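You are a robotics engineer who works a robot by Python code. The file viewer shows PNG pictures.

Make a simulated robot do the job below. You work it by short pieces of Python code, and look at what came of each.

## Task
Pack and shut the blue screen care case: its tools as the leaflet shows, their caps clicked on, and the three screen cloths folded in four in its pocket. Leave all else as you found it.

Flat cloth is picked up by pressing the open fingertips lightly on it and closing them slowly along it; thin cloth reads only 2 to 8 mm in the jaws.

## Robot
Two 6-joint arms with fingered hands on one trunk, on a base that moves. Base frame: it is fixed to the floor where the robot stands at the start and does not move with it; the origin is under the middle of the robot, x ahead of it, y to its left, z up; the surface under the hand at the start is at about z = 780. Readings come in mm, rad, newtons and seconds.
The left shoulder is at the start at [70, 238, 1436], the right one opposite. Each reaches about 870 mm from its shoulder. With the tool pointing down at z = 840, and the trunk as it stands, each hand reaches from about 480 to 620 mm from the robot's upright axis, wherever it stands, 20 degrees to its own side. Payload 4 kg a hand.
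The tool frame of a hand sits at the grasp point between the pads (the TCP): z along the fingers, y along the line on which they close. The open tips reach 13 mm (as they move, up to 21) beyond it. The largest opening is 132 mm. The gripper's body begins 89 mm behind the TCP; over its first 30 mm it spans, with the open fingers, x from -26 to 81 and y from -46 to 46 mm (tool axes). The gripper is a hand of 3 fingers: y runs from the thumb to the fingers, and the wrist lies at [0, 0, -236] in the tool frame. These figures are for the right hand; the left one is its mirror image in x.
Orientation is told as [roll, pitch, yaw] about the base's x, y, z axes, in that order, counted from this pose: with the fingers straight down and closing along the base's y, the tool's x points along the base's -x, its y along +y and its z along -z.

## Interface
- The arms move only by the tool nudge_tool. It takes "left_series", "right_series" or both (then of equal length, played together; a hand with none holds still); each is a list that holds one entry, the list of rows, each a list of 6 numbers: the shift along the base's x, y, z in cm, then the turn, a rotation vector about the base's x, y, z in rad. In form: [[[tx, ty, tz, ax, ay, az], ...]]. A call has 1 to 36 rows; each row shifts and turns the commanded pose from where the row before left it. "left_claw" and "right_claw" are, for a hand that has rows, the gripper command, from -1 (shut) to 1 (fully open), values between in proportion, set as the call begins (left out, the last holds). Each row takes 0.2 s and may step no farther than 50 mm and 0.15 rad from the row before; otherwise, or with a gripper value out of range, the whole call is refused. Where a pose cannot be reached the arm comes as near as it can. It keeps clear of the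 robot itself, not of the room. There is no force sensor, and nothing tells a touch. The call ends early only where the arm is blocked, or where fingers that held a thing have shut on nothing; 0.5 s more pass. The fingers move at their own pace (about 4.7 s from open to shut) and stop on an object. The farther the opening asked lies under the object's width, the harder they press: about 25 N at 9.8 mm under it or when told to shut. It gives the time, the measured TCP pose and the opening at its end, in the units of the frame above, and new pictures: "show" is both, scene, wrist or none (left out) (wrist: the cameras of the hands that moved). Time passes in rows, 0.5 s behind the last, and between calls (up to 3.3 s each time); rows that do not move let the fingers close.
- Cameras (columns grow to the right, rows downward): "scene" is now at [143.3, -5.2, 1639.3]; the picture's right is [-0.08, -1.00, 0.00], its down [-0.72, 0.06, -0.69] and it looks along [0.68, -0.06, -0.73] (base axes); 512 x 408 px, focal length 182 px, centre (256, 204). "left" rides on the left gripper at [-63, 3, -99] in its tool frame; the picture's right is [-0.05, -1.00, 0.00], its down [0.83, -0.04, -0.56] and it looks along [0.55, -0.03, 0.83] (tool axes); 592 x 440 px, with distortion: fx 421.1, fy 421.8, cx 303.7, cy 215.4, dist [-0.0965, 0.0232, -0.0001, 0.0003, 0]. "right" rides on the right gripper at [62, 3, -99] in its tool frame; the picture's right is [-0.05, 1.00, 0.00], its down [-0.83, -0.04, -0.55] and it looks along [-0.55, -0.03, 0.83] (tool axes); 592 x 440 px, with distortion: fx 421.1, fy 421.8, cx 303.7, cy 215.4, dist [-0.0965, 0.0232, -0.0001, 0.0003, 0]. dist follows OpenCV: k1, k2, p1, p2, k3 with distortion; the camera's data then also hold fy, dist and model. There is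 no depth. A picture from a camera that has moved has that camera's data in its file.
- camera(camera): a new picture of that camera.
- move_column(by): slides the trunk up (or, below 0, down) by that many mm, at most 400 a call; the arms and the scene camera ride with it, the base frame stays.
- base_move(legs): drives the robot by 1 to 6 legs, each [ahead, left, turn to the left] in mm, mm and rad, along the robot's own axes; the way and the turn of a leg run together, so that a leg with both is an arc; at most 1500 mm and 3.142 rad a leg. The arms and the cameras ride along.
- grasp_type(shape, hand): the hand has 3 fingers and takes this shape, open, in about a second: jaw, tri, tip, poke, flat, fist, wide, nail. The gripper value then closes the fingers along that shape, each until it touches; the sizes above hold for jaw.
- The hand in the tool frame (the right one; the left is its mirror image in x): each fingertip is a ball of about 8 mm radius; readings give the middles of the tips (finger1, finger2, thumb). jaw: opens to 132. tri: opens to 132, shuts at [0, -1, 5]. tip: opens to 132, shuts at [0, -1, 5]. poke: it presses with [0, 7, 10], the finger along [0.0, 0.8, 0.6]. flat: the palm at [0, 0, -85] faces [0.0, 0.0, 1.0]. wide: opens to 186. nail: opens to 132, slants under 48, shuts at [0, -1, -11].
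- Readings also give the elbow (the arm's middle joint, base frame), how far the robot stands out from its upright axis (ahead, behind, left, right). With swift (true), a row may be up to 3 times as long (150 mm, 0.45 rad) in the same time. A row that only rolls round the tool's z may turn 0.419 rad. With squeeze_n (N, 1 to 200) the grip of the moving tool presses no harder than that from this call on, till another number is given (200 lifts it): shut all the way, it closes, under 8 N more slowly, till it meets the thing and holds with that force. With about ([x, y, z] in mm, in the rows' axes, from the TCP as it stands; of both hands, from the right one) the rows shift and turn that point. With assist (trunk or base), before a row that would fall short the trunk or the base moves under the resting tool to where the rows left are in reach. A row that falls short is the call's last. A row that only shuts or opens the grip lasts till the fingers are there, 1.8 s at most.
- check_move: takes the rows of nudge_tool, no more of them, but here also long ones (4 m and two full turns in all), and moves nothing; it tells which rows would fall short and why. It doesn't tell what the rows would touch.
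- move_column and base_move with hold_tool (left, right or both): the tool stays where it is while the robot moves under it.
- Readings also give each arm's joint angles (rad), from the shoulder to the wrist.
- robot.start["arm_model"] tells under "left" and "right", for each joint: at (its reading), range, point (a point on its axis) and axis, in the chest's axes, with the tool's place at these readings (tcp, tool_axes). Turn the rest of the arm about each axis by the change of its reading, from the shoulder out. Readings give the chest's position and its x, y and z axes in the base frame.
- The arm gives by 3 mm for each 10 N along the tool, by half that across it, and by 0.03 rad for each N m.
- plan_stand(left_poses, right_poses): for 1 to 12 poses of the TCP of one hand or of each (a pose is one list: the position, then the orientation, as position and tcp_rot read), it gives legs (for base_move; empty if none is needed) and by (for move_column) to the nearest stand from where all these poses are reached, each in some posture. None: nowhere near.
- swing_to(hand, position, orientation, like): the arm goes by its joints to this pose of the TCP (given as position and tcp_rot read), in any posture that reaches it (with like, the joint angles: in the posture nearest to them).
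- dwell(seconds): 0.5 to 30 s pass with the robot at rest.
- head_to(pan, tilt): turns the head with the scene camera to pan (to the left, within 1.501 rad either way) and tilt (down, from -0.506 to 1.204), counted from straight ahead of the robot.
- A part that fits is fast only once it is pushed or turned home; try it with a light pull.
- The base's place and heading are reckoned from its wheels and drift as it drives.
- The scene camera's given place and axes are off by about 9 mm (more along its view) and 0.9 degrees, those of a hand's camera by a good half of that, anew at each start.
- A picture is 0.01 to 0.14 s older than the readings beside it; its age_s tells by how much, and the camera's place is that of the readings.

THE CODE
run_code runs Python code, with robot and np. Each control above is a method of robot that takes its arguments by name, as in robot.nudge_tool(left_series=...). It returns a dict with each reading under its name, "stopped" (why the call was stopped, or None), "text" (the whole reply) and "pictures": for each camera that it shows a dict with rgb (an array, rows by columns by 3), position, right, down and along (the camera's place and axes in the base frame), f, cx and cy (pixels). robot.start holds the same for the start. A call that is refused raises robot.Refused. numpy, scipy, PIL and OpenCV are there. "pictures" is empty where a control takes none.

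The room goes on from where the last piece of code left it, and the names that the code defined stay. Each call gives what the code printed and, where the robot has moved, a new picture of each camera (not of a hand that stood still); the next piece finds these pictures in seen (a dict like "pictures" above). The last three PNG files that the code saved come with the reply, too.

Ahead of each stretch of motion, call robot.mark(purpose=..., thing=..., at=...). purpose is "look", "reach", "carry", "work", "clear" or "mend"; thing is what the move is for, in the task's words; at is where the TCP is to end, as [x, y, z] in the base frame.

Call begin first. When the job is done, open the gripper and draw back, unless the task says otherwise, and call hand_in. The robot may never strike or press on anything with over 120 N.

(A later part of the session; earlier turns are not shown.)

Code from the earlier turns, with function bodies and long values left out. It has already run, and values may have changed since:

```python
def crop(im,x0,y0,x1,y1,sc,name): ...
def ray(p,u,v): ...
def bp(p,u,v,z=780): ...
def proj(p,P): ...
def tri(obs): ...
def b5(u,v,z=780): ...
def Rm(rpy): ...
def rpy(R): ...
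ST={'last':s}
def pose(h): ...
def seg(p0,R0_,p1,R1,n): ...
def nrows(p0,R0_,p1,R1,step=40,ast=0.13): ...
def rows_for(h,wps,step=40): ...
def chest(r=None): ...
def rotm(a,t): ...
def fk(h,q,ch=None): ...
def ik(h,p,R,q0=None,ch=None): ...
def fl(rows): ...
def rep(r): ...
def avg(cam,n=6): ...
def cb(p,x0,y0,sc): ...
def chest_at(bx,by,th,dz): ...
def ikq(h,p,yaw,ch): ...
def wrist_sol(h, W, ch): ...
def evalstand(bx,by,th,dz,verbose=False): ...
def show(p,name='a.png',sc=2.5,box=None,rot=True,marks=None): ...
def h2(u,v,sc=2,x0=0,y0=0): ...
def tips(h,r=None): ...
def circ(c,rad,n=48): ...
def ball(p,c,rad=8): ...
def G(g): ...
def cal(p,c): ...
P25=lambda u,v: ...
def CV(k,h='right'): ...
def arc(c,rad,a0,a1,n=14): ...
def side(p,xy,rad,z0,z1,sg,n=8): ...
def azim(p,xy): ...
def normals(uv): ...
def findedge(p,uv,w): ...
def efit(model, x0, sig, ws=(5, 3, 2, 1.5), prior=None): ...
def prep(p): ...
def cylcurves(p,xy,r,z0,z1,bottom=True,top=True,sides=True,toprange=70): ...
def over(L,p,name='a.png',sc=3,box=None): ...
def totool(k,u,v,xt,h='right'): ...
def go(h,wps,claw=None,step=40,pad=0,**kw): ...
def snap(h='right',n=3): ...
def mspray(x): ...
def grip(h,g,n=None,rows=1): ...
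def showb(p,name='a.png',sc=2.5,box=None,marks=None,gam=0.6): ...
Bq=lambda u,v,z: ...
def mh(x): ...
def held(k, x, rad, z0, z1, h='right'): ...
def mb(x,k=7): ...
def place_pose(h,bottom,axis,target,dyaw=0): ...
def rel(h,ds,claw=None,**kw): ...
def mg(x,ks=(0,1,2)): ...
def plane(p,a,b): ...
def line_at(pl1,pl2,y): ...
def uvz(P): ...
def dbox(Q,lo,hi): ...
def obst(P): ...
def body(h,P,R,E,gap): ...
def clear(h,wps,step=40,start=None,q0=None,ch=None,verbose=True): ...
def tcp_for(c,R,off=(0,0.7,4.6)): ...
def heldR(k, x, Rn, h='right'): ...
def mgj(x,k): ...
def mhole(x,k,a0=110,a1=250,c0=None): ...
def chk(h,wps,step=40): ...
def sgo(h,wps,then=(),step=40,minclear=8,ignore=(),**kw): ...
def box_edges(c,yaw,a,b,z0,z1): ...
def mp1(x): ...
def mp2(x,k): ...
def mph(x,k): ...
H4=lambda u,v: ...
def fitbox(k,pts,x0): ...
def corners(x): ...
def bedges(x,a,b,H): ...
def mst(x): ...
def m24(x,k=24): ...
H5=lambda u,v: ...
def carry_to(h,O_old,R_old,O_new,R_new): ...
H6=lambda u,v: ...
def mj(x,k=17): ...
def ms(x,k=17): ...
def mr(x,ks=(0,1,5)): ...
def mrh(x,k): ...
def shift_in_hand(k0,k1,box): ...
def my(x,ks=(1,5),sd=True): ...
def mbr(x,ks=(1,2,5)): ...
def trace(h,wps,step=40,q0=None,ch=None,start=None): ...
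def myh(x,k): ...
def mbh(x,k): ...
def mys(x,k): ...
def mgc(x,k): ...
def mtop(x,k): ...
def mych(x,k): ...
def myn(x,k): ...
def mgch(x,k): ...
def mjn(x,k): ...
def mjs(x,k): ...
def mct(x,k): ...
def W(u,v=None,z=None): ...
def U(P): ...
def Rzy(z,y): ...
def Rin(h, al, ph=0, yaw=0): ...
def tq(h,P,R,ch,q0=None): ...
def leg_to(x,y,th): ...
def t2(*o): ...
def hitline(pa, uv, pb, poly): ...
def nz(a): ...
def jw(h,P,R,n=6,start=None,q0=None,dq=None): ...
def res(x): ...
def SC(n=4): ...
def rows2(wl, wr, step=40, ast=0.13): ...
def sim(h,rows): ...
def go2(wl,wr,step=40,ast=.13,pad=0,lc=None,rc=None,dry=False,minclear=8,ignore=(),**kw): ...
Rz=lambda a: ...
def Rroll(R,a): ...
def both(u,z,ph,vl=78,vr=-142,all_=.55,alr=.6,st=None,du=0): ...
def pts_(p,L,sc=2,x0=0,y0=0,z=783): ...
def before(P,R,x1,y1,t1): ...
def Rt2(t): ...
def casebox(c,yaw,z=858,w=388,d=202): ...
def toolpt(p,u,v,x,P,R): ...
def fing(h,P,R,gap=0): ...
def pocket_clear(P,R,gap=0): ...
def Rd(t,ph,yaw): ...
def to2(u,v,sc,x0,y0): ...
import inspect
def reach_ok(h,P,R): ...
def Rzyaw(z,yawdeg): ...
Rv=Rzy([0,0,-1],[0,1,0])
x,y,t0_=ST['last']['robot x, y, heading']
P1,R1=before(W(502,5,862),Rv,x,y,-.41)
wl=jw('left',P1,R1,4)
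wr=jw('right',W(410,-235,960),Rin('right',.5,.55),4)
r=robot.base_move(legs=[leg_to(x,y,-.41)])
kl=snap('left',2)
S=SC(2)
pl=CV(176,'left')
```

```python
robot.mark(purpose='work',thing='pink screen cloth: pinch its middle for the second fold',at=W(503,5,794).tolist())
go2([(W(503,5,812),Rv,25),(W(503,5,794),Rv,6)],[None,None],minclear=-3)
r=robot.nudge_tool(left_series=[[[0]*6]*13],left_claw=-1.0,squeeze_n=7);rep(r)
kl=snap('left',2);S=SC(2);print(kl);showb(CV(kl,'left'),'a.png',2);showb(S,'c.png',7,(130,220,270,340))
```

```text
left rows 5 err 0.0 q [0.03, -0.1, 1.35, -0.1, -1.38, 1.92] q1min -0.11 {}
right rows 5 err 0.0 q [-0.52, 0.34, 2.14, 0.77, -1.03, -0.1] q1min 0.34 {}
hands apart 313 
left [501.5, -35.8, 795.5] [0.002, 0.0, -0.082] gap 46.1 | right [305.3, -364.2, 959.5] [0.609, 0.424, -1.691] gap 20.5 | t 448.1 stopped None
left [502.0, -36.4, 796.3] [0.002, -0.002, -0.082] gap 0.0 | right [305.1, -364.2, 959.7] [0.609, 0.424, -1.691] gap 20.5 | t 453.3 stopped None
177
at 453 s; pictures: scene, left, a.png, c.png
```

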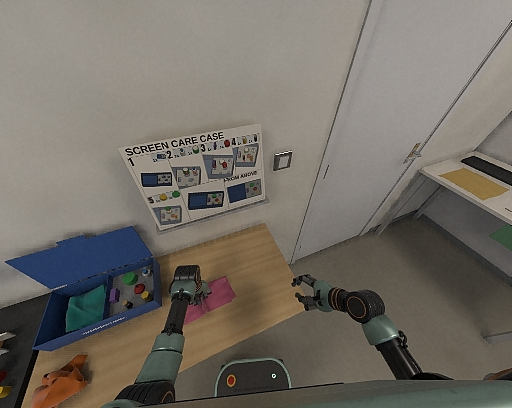

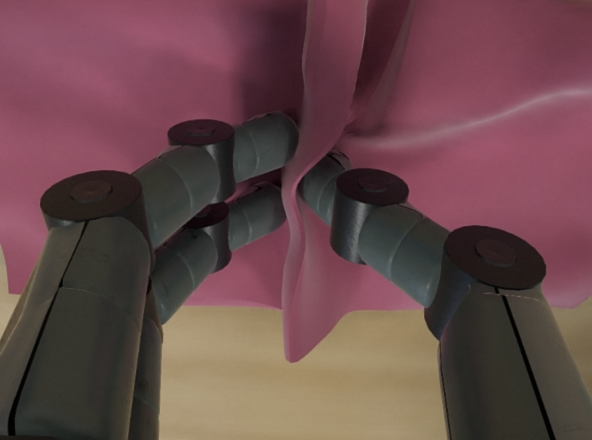

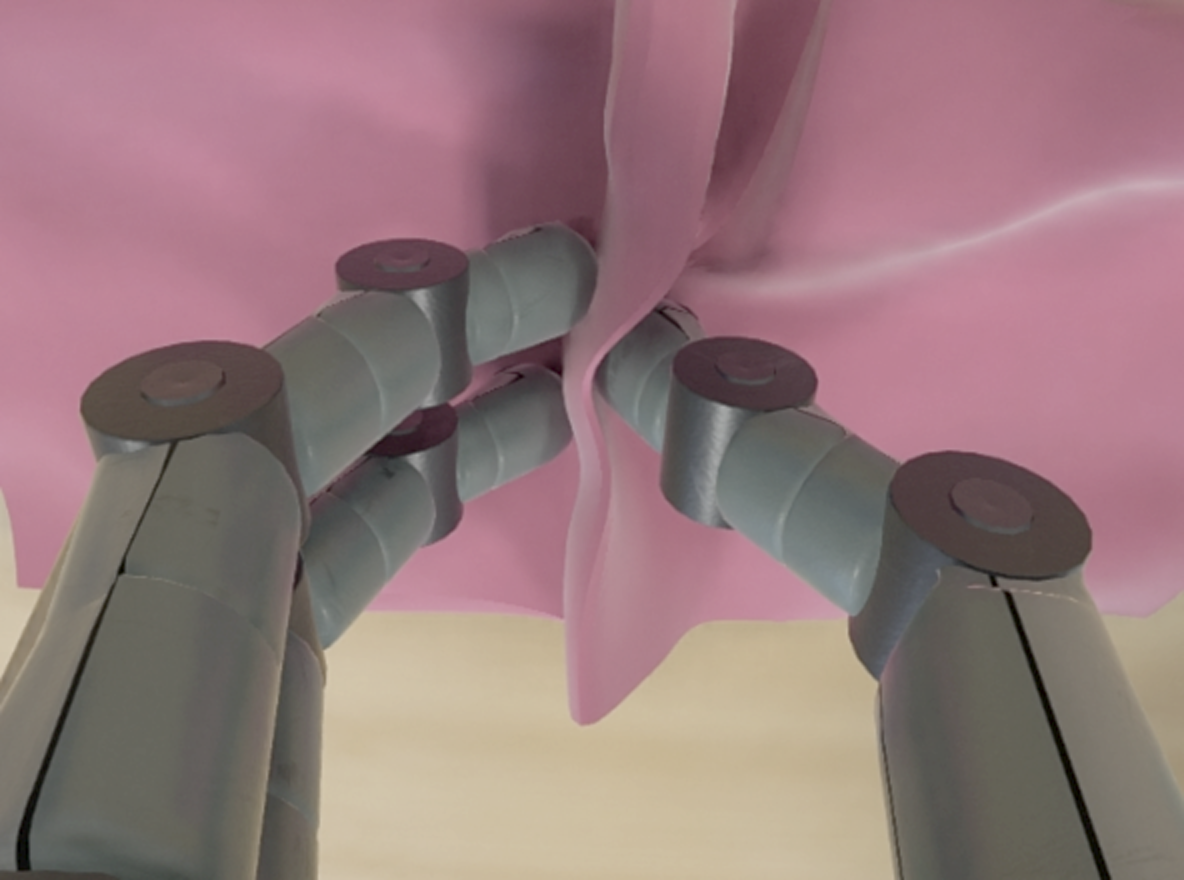

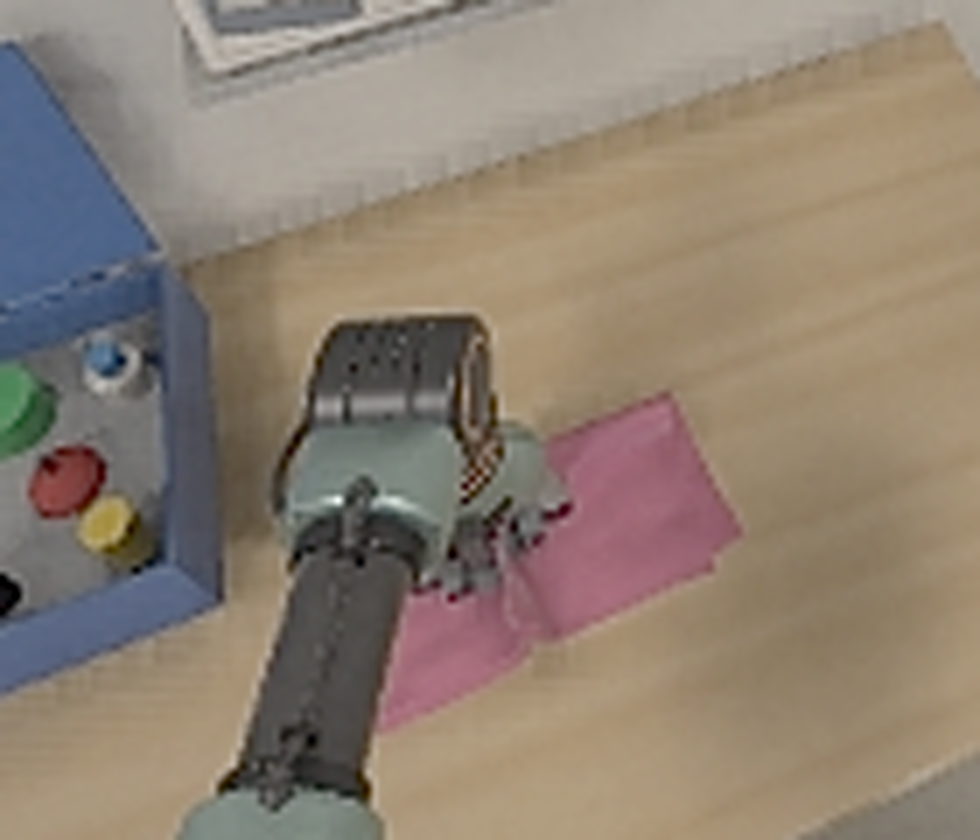

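```python
pl=CV(177,'left')
pts_(pl,dict(Lc=(17,587),L2=(2,485),Rtop=(1150,615),Rtop2=(1183,592)),2,0,0,784)
pts_(S,dict(Rtop=(714,572),Rbot=(744,530),RF=(668,393)),7,130,220,784)
showb(pl,'a.png',8,(0,225,70,310));showb(pl,'b.png',5,(240,250,400,380));showb(S,'c.png',16,(178,268,245,328))
```

```text
Lc [445. 120.]; L2 [471. 113.]; Rtop [ 448. -107.]; Rtop2 [ 454. -112.]; 
Rtop [ 446. -109.]; Rbot [ 461. -134.]; RF [ 565. -115.];
at 453 s; pictures: a.png, b.png, c.png
```

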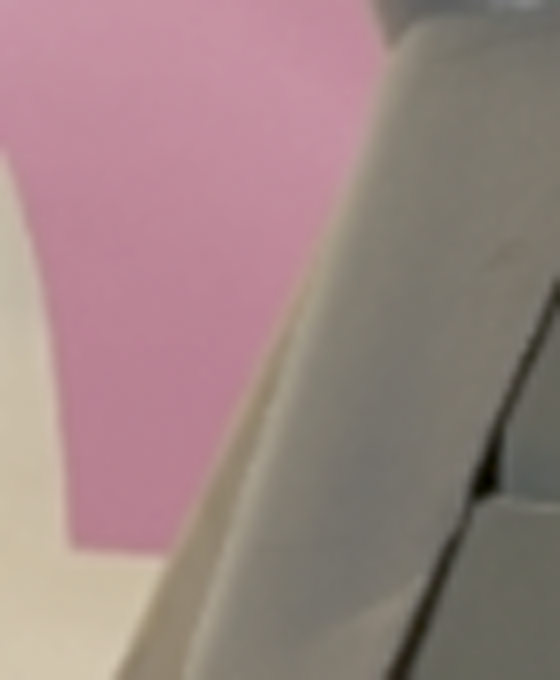

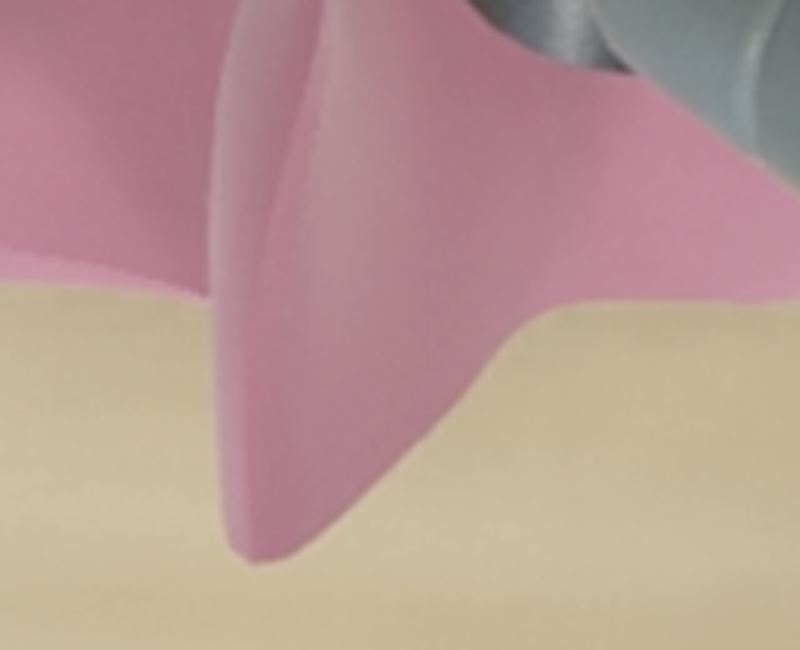

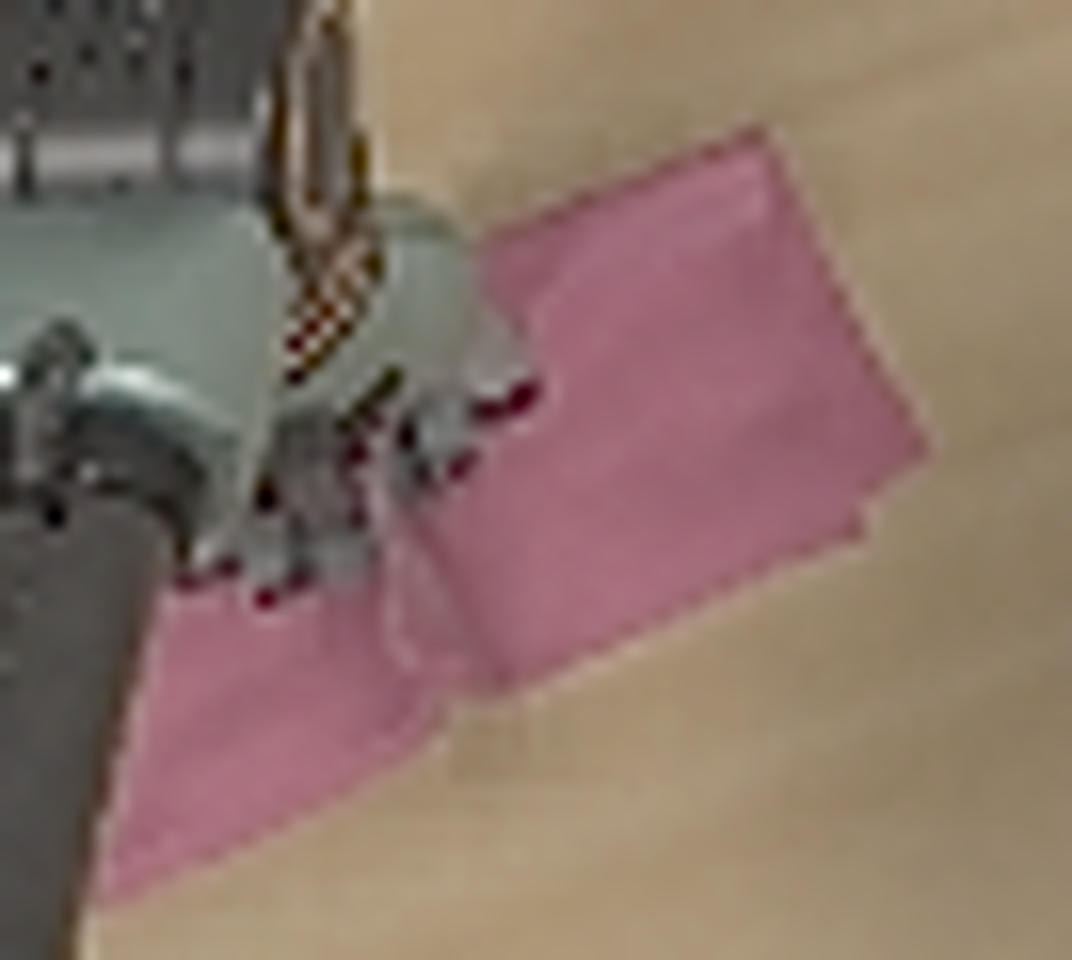

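```python
robot.mark(purpose='carry',thing='pink screen cloth: lift it by the middle so it folds in four',at=W(508,-70,1005).tolist())
go2([(W(503,5,797),Rv,1),(W(503,3,850),Rt2(.08),11)],[None,None],minclear=-3,lc=-1,squeeze_n=25)
kl=snap('left',1);S=SC(2);print(kl);showb(CV(kl,'left'),'a.png',2);showb(S,'c.png',14,(172,262,245,330))
```

```text
left rows 7 err 0.0 q [-0.02, -0.07, 1.59, 0.01, -1.54, 1.9] q1min -0.1 {}
right rows 7 err 0.0 q [-0.52, 0.34, 2.14, 0.78, -1.03, -0.11] q1min 0.34 {}
hands apart 314 
left [502.4, -37.1, 848.2] [-0.08, 0.0, -0.082] gap 0.0 | right [305.5, -364.1, 959.6] [0.609, 0.424, -1.691] gap 20.5 | t 455.8 stopped None
178
at 456 s; pictures: scene, left, a.png, c.png
```

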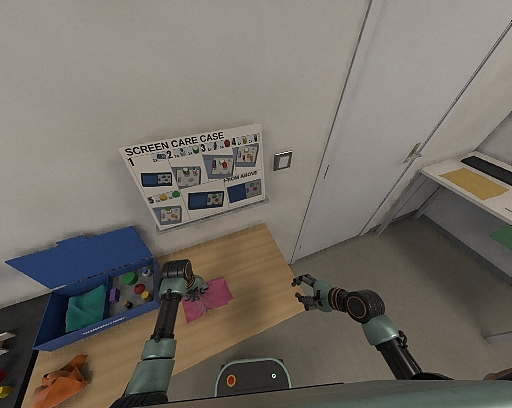

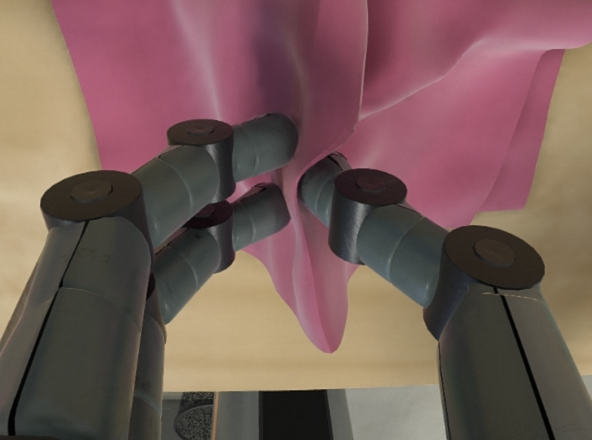

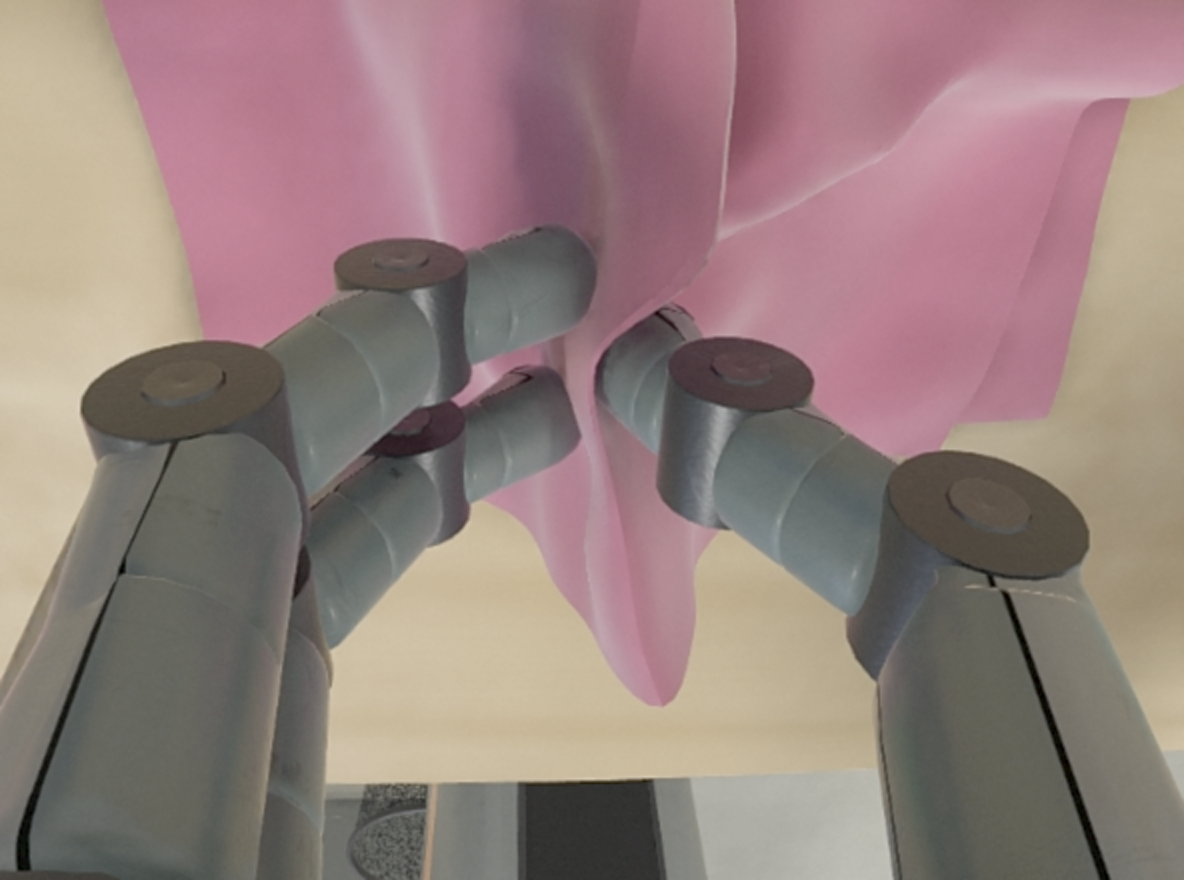

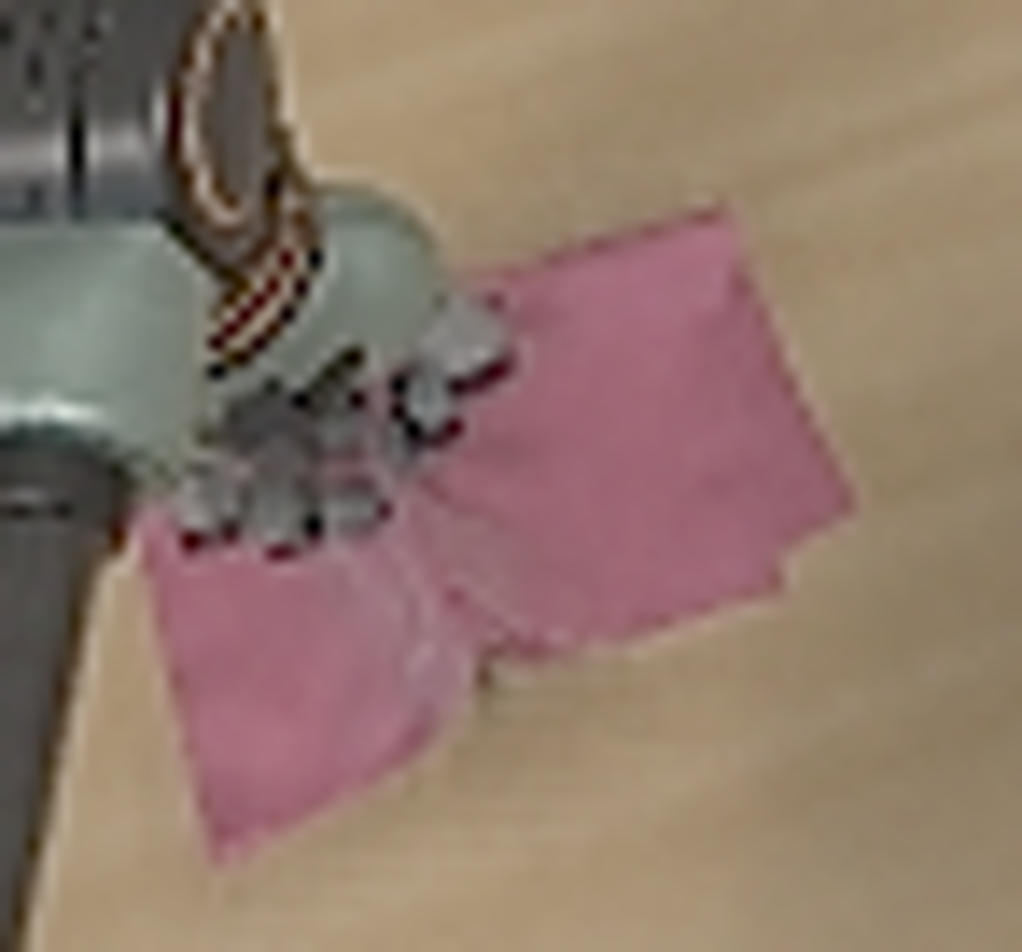

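```python
pl=CV(178,'left')
pts_(pl,dict(Rbot=(1049,417),Rbot2=(1128,100),Rtop=(940,450),L1=(103,2),L2=(202,335)),2,0,0,784)
pts_(S,dict(Rtop=(783,590),Rbot=(858,508),RF=(728,207),Lc=(222,868)),14,172,262,784)
```

```text
Rbot [ 456. -116.]; Rbot2 [ 535. -107.]; Rtop [447. -89.]; L1 [545.  91.]; L2 [479.  87.]; 
Rtop [444. -90.]; Rbot [ 457. -118.]; RF [ 565. -108.]; Lc [438.  80.];
at 456 s; pictures: none, as the robot has not moved
```

```python
go2([(W(505,-12,905),Rt2(.22),14),(W(512,-55,975),Rt2(.48),16),(W(514,-65,1000),Rt2(.55),16)],[None]*3,ast=.07,pad=2)
kl=snap('left',1);kr=snap('right',1);S=SC(1);print(kl);showb(CV(kl,'left'),'a.png',2);showb(S,'c.png',14,(180,250,255,325))
```

```text
left rows 15 err 0.0 q [0.0, 0.06, 1.93, 0.59, -1.71, 2.06] q1min -0.06 {}
right rows 15 err 0.0 q [-0.52, 0.34, 2.14, 0.78, -1.03, -0.11] q1min 0.34 {}
hands apart 296 
left [507.4, -105.9, 1000.1] [-0.552, 0.0, -0.08] gap 0.0 | right [305.7, -364.1, 959.5] [0.607, 0.424, -1.691] gap 20.5 | t 458.9 stopped None
179
at 461 s; pictures: scene, left, a.png, c.png
```

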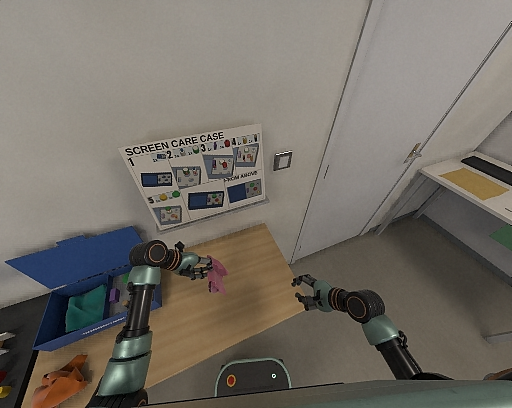

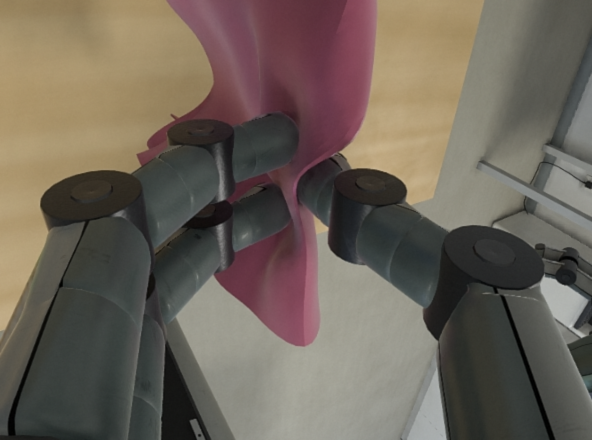

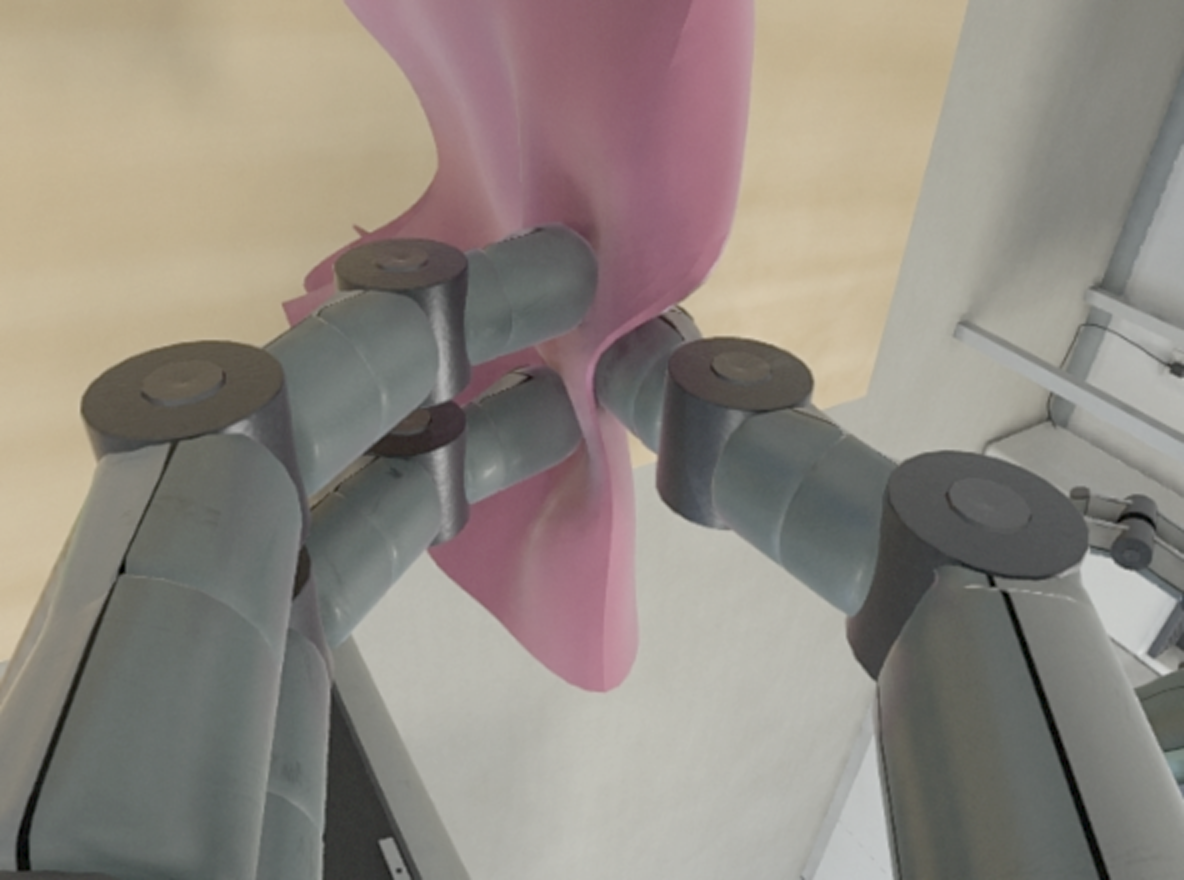

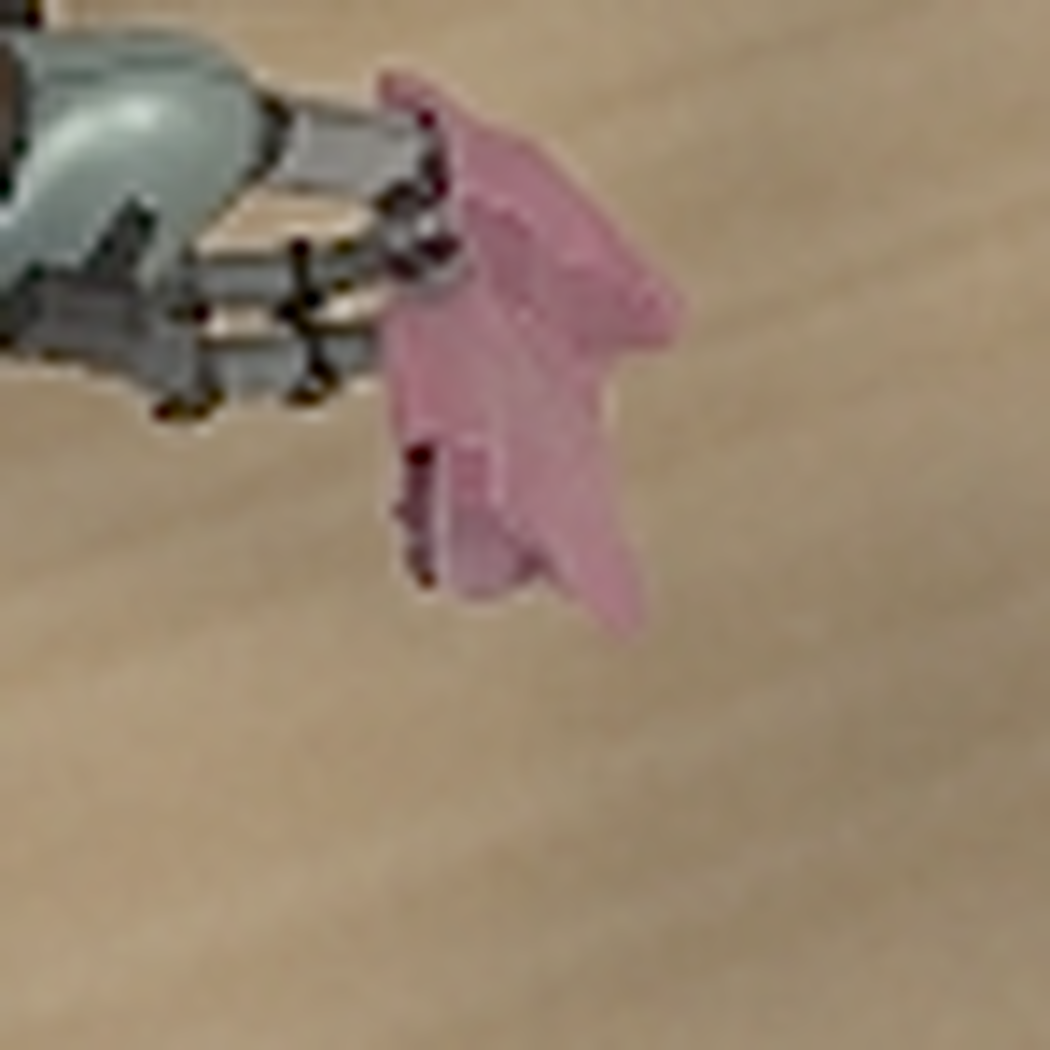

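```python
kl=snap('left',1);kr=snap('right',1);S=SC(3);print(kl,kr);showb(CV(kl,'left'),'a.png',2);showb(CV(kr,'right'),'b.png',1.5);showb(S,'c.png',16,(190,250,245,305))
```

```text
181 182
at 461 s; pictures: a.png, b.png, c.png
```

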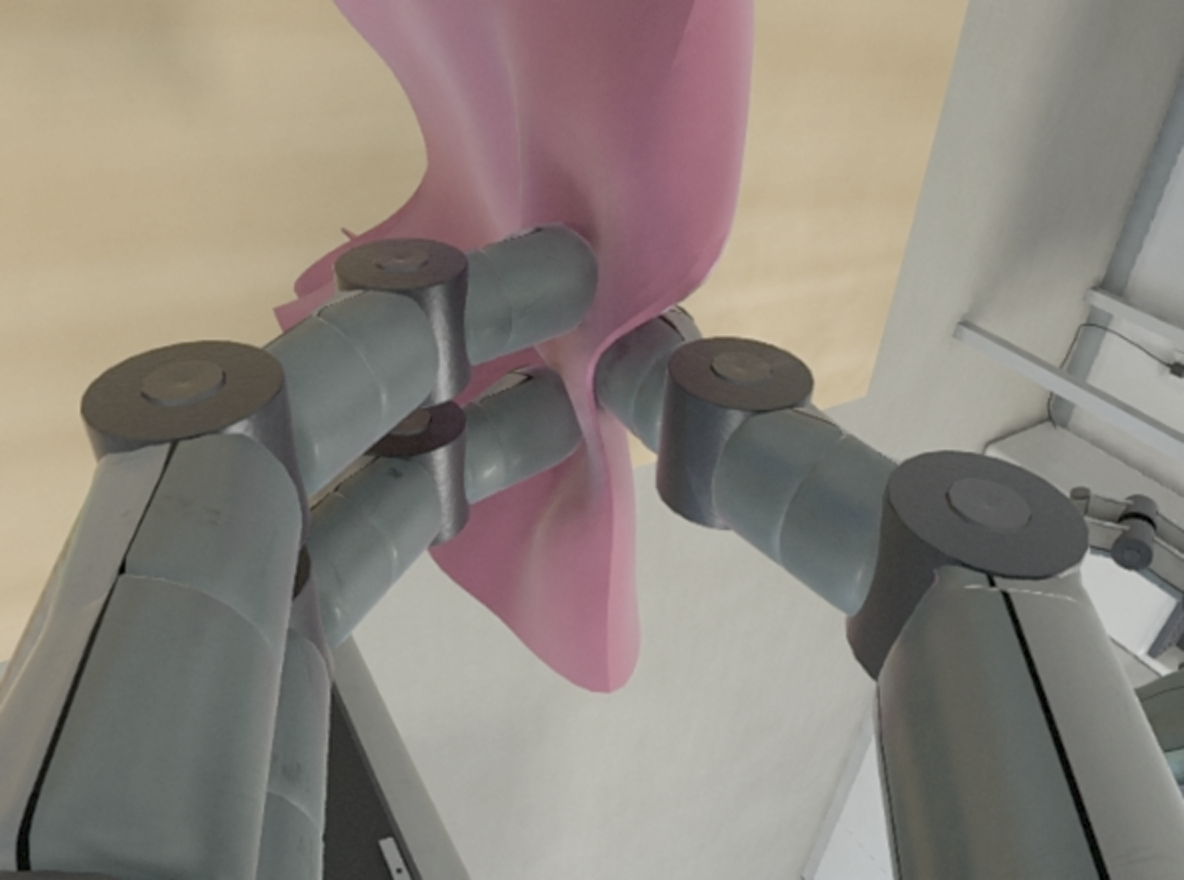

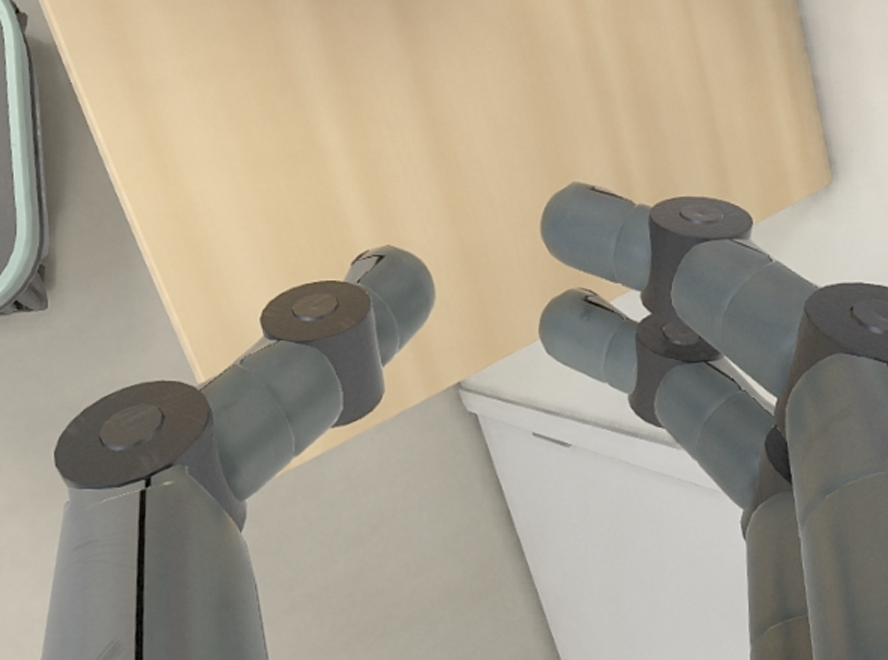

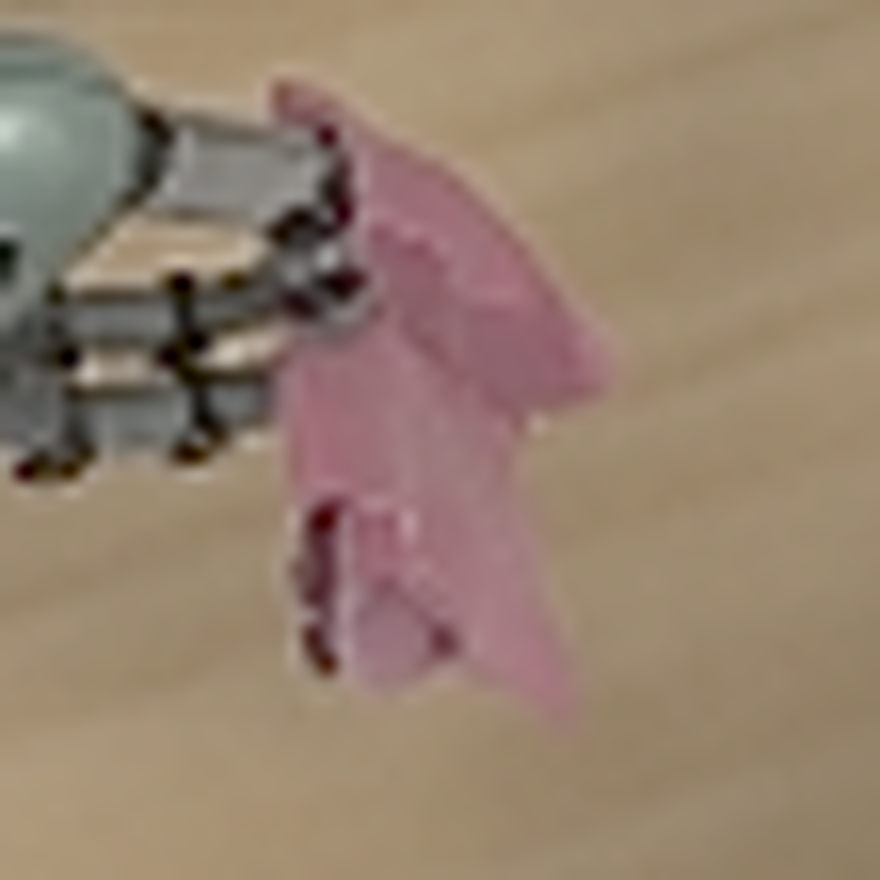

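```python
robot.mark(purpose='carry',thing='pink screen cloth to the pocket',at=W(656,497,822).tolist())
go2([(W(520,-62,1028),Rt2(.55),16)],[None])
r=robot.base_move(legs=[leg_to(*W(105,195,0)[:2],-.19)]);rep(r);print(ST['last']['robot x, y, heading'],U(pose('left')[0]))
kl=snap('left',1);kr=snap('right',1);S=SC(3);print(kl,kr);showb(CV(kl,'left'),'a.png',2);showb(S,'c.png',7,(120,180,270,320))
```

```text
left rows 2 err 0.0 q [0.04, 0.09, 1.98, 0.62, -1.77, 2.11] q1min 0.08 {}
right rows 2 err 0.0 q [-0.52, 0.34, 2.14, 0.78, -1.03, -0.11] q1min 0.34 {}
hands apart 301 
left [513.0, -103.7, 1027.6] [-0.553, 0.0, -0.08] gap 0.0 | right [305.9, -364.0, 959.5] [0.607, 0.424, -1.691] gap 20.5 | t 461.4 stopped None
left [586.0, 239.9, 1027.5] [-0.55, 0.002, 0.147] gap 0.0 | right [442.3, -60.4, 959.7] [0.607, 0.424, -1.466] gap 20.5 | t 464.2 stopped None
[118.4, 182.3, -0.186] [ 564.7  286.5 1027.5]
183 184
at 467 s; pictures: scene, right, left, a.png, c.png
```

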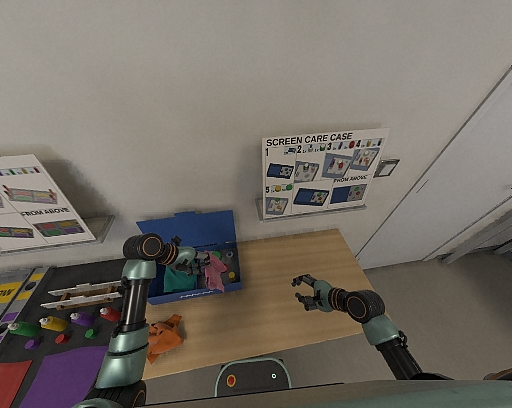

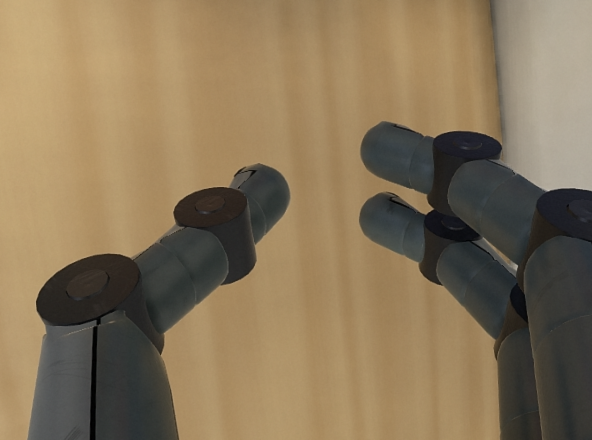

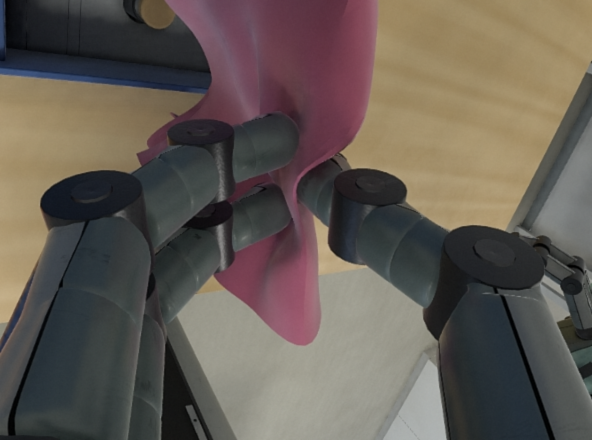

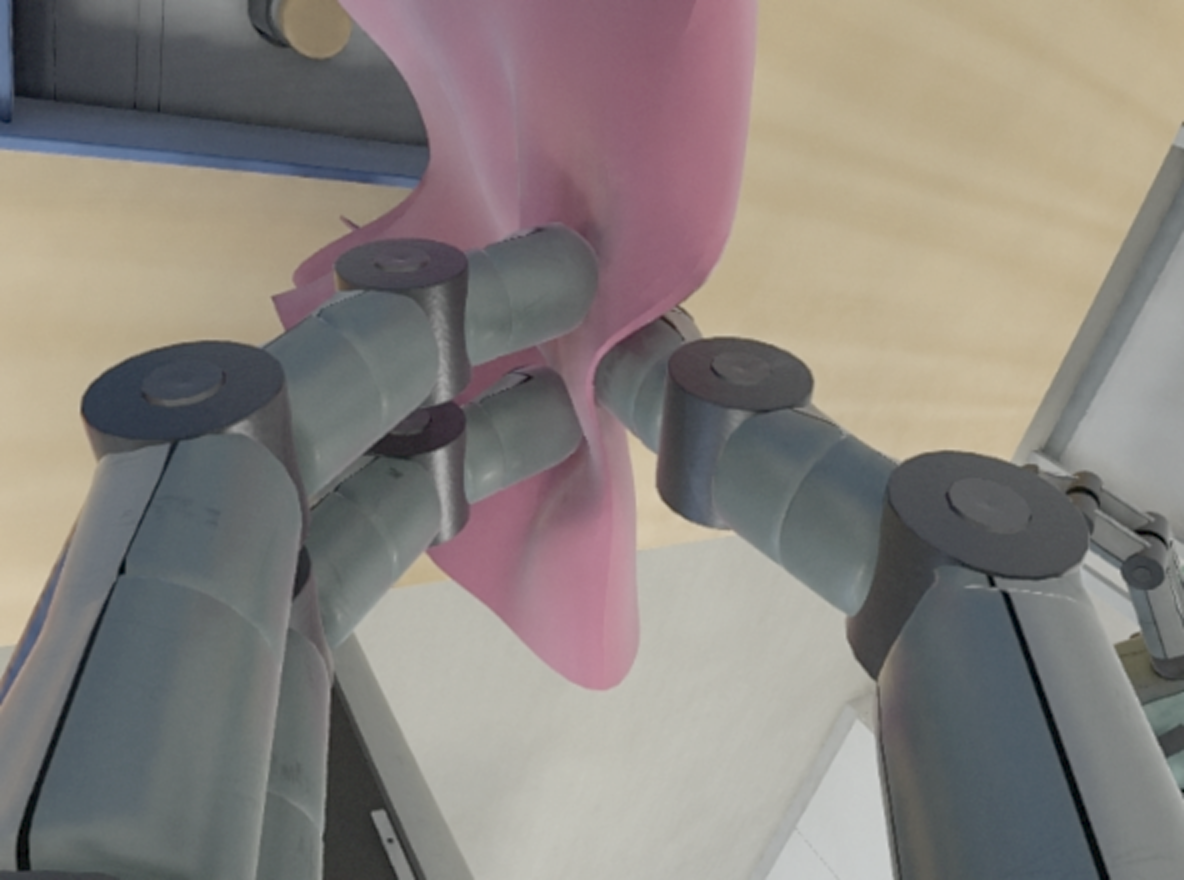

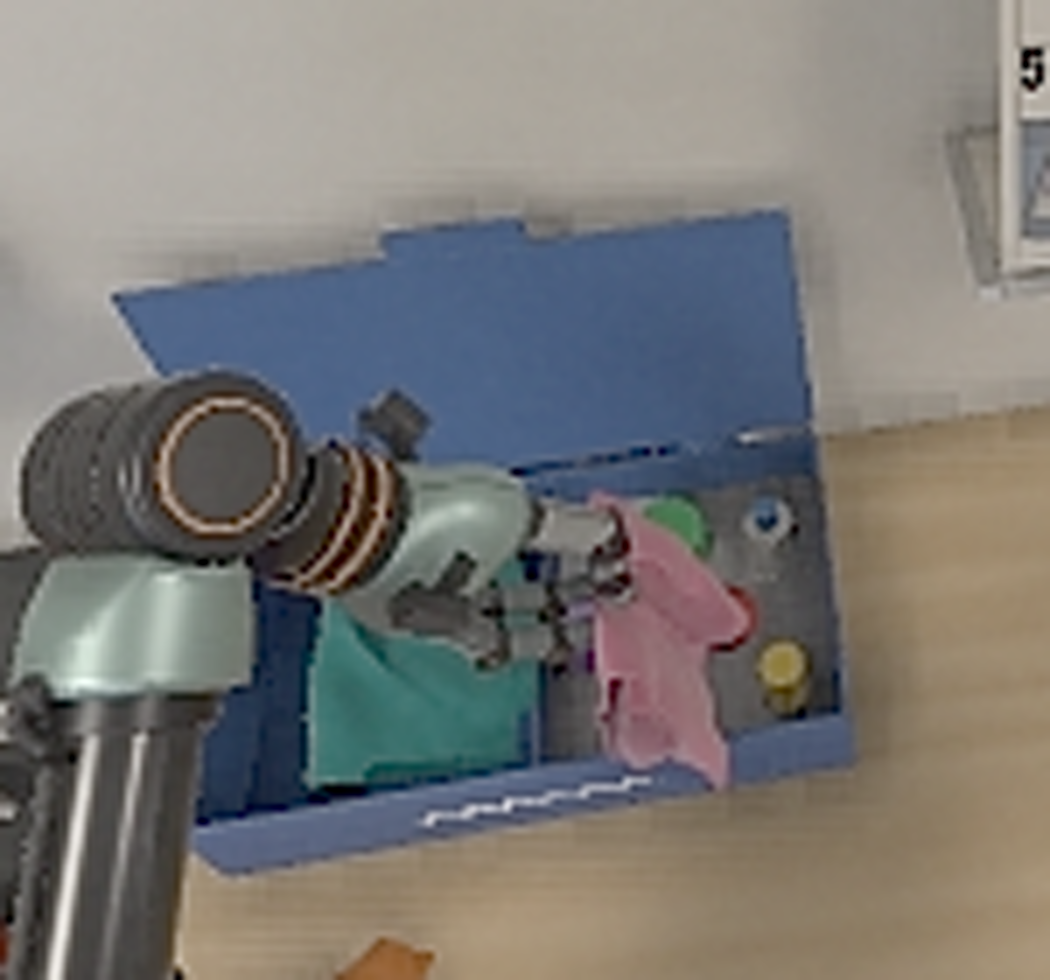

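```python
pl=CV(183,'left')
pts_(pl,dict(fw1=(2,147),fw2=(418,187)),2,0,0,858);pts_(pl,dict(div=(13,100),div0=(10,2)),2,0,0,848)
pts_(S,dict(FR=(848,714),FL=(185,826),BR=(815,432)),7,120,180,858);pts_(S,dict(FRb=(853,765),FLb=(232,877)),7,120,180,780)
for n,a,b in (('cornerA',(273,297),(612,750)),('tip',(341,216),(722,788)),('ridge',(600,688),(618,680))):
    print(n,t2((183,*a),(S,*to2(*b,7,120,180))))
```

```text
fw1 [549. 362.]; fw2 [548. 249.]; 
div [559. 359.]; div0 [583. 359.]; 
FR [551. 174.]; FL [557. 554.]; BR [752. 172.]; 
FRb [548. 176.]; FLb [552. 558.]; 
cornerA (array([532.3, 305. , 914.2]), [1.0, 1.0])
tip (array([529.9, 258.6, 827.1]), [4.5, 4.5])
ridge (array([ 514.9,  279.8, 1037.6]), [2.1, 2.1])
at 467 s; pictures: none, as the robot has not moved
```

```python
wl=[(W(652,338,1010),Rt2(.55),30),(W(654,383,960),Rt2(.6),20),(W(654,440,907),Rt2(.55),20),(W(654,488,866),Rt2(.35),16),(W(654,503,846),Rt2(.15),10)]
for w in wl[-2:]+[(W(654,505,824),Rt2(.03))]: print(pocket_clear(w[0],w[1],0),pocket_clear(w[0],w[1],20))
go2(wl,[None]*5,ast=.09,ignore=('case',))
kl=snap('left',1);S=SC(3);print(kl);showb(CV(kl,'left'),'a.png',2);showb(S,'c.png',10,(125,220,235,315))
```

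```text
{'front': 79.1, 'back': 70.5, 'div': 98.6, 'left': 25.4} {'front': 78.8, 'back': 70.2, 'div': 92.1, 'left': 20.8}
{'front': 78.5, 'back': 70.0, 'div': 97.9, 'left': 11.4} {'front': 78.5, 'back': 70.0, 'div': 92.8, 'left': 5.6}
{'front': 77.6, 'back': 69.0, 'div': 87.2, 'left': 1.4} {'front': 77.6, 'back': 69.0, 'div': 81.3, 'left': -4.2}
left rows 19 err 0.0 q [0.4, 0.31, 0.96, 0.45, -1.4, 1.46] q1min 0.14 {'ledge2': (14, 15, 0), 'lid': (26, 18, 5), 'case': (17, 18, 6)}
right rows 19 err 0.0 q [-0.52, 0.34, 2.14, 0.77, -1.03, -0.1] q1min 0.34 {}
hands apart 324 
left [692.5, 448.5, 846.6] [-0.152, 0.003, -0.087] gap 0.0 | right [442.2, -60.6, 959.6] [0.607, 0.424, -1.466] gap 20.5 | t 471.1 stopped None
185
at 471 s; pictures: scene, left, a.png, c.png
```

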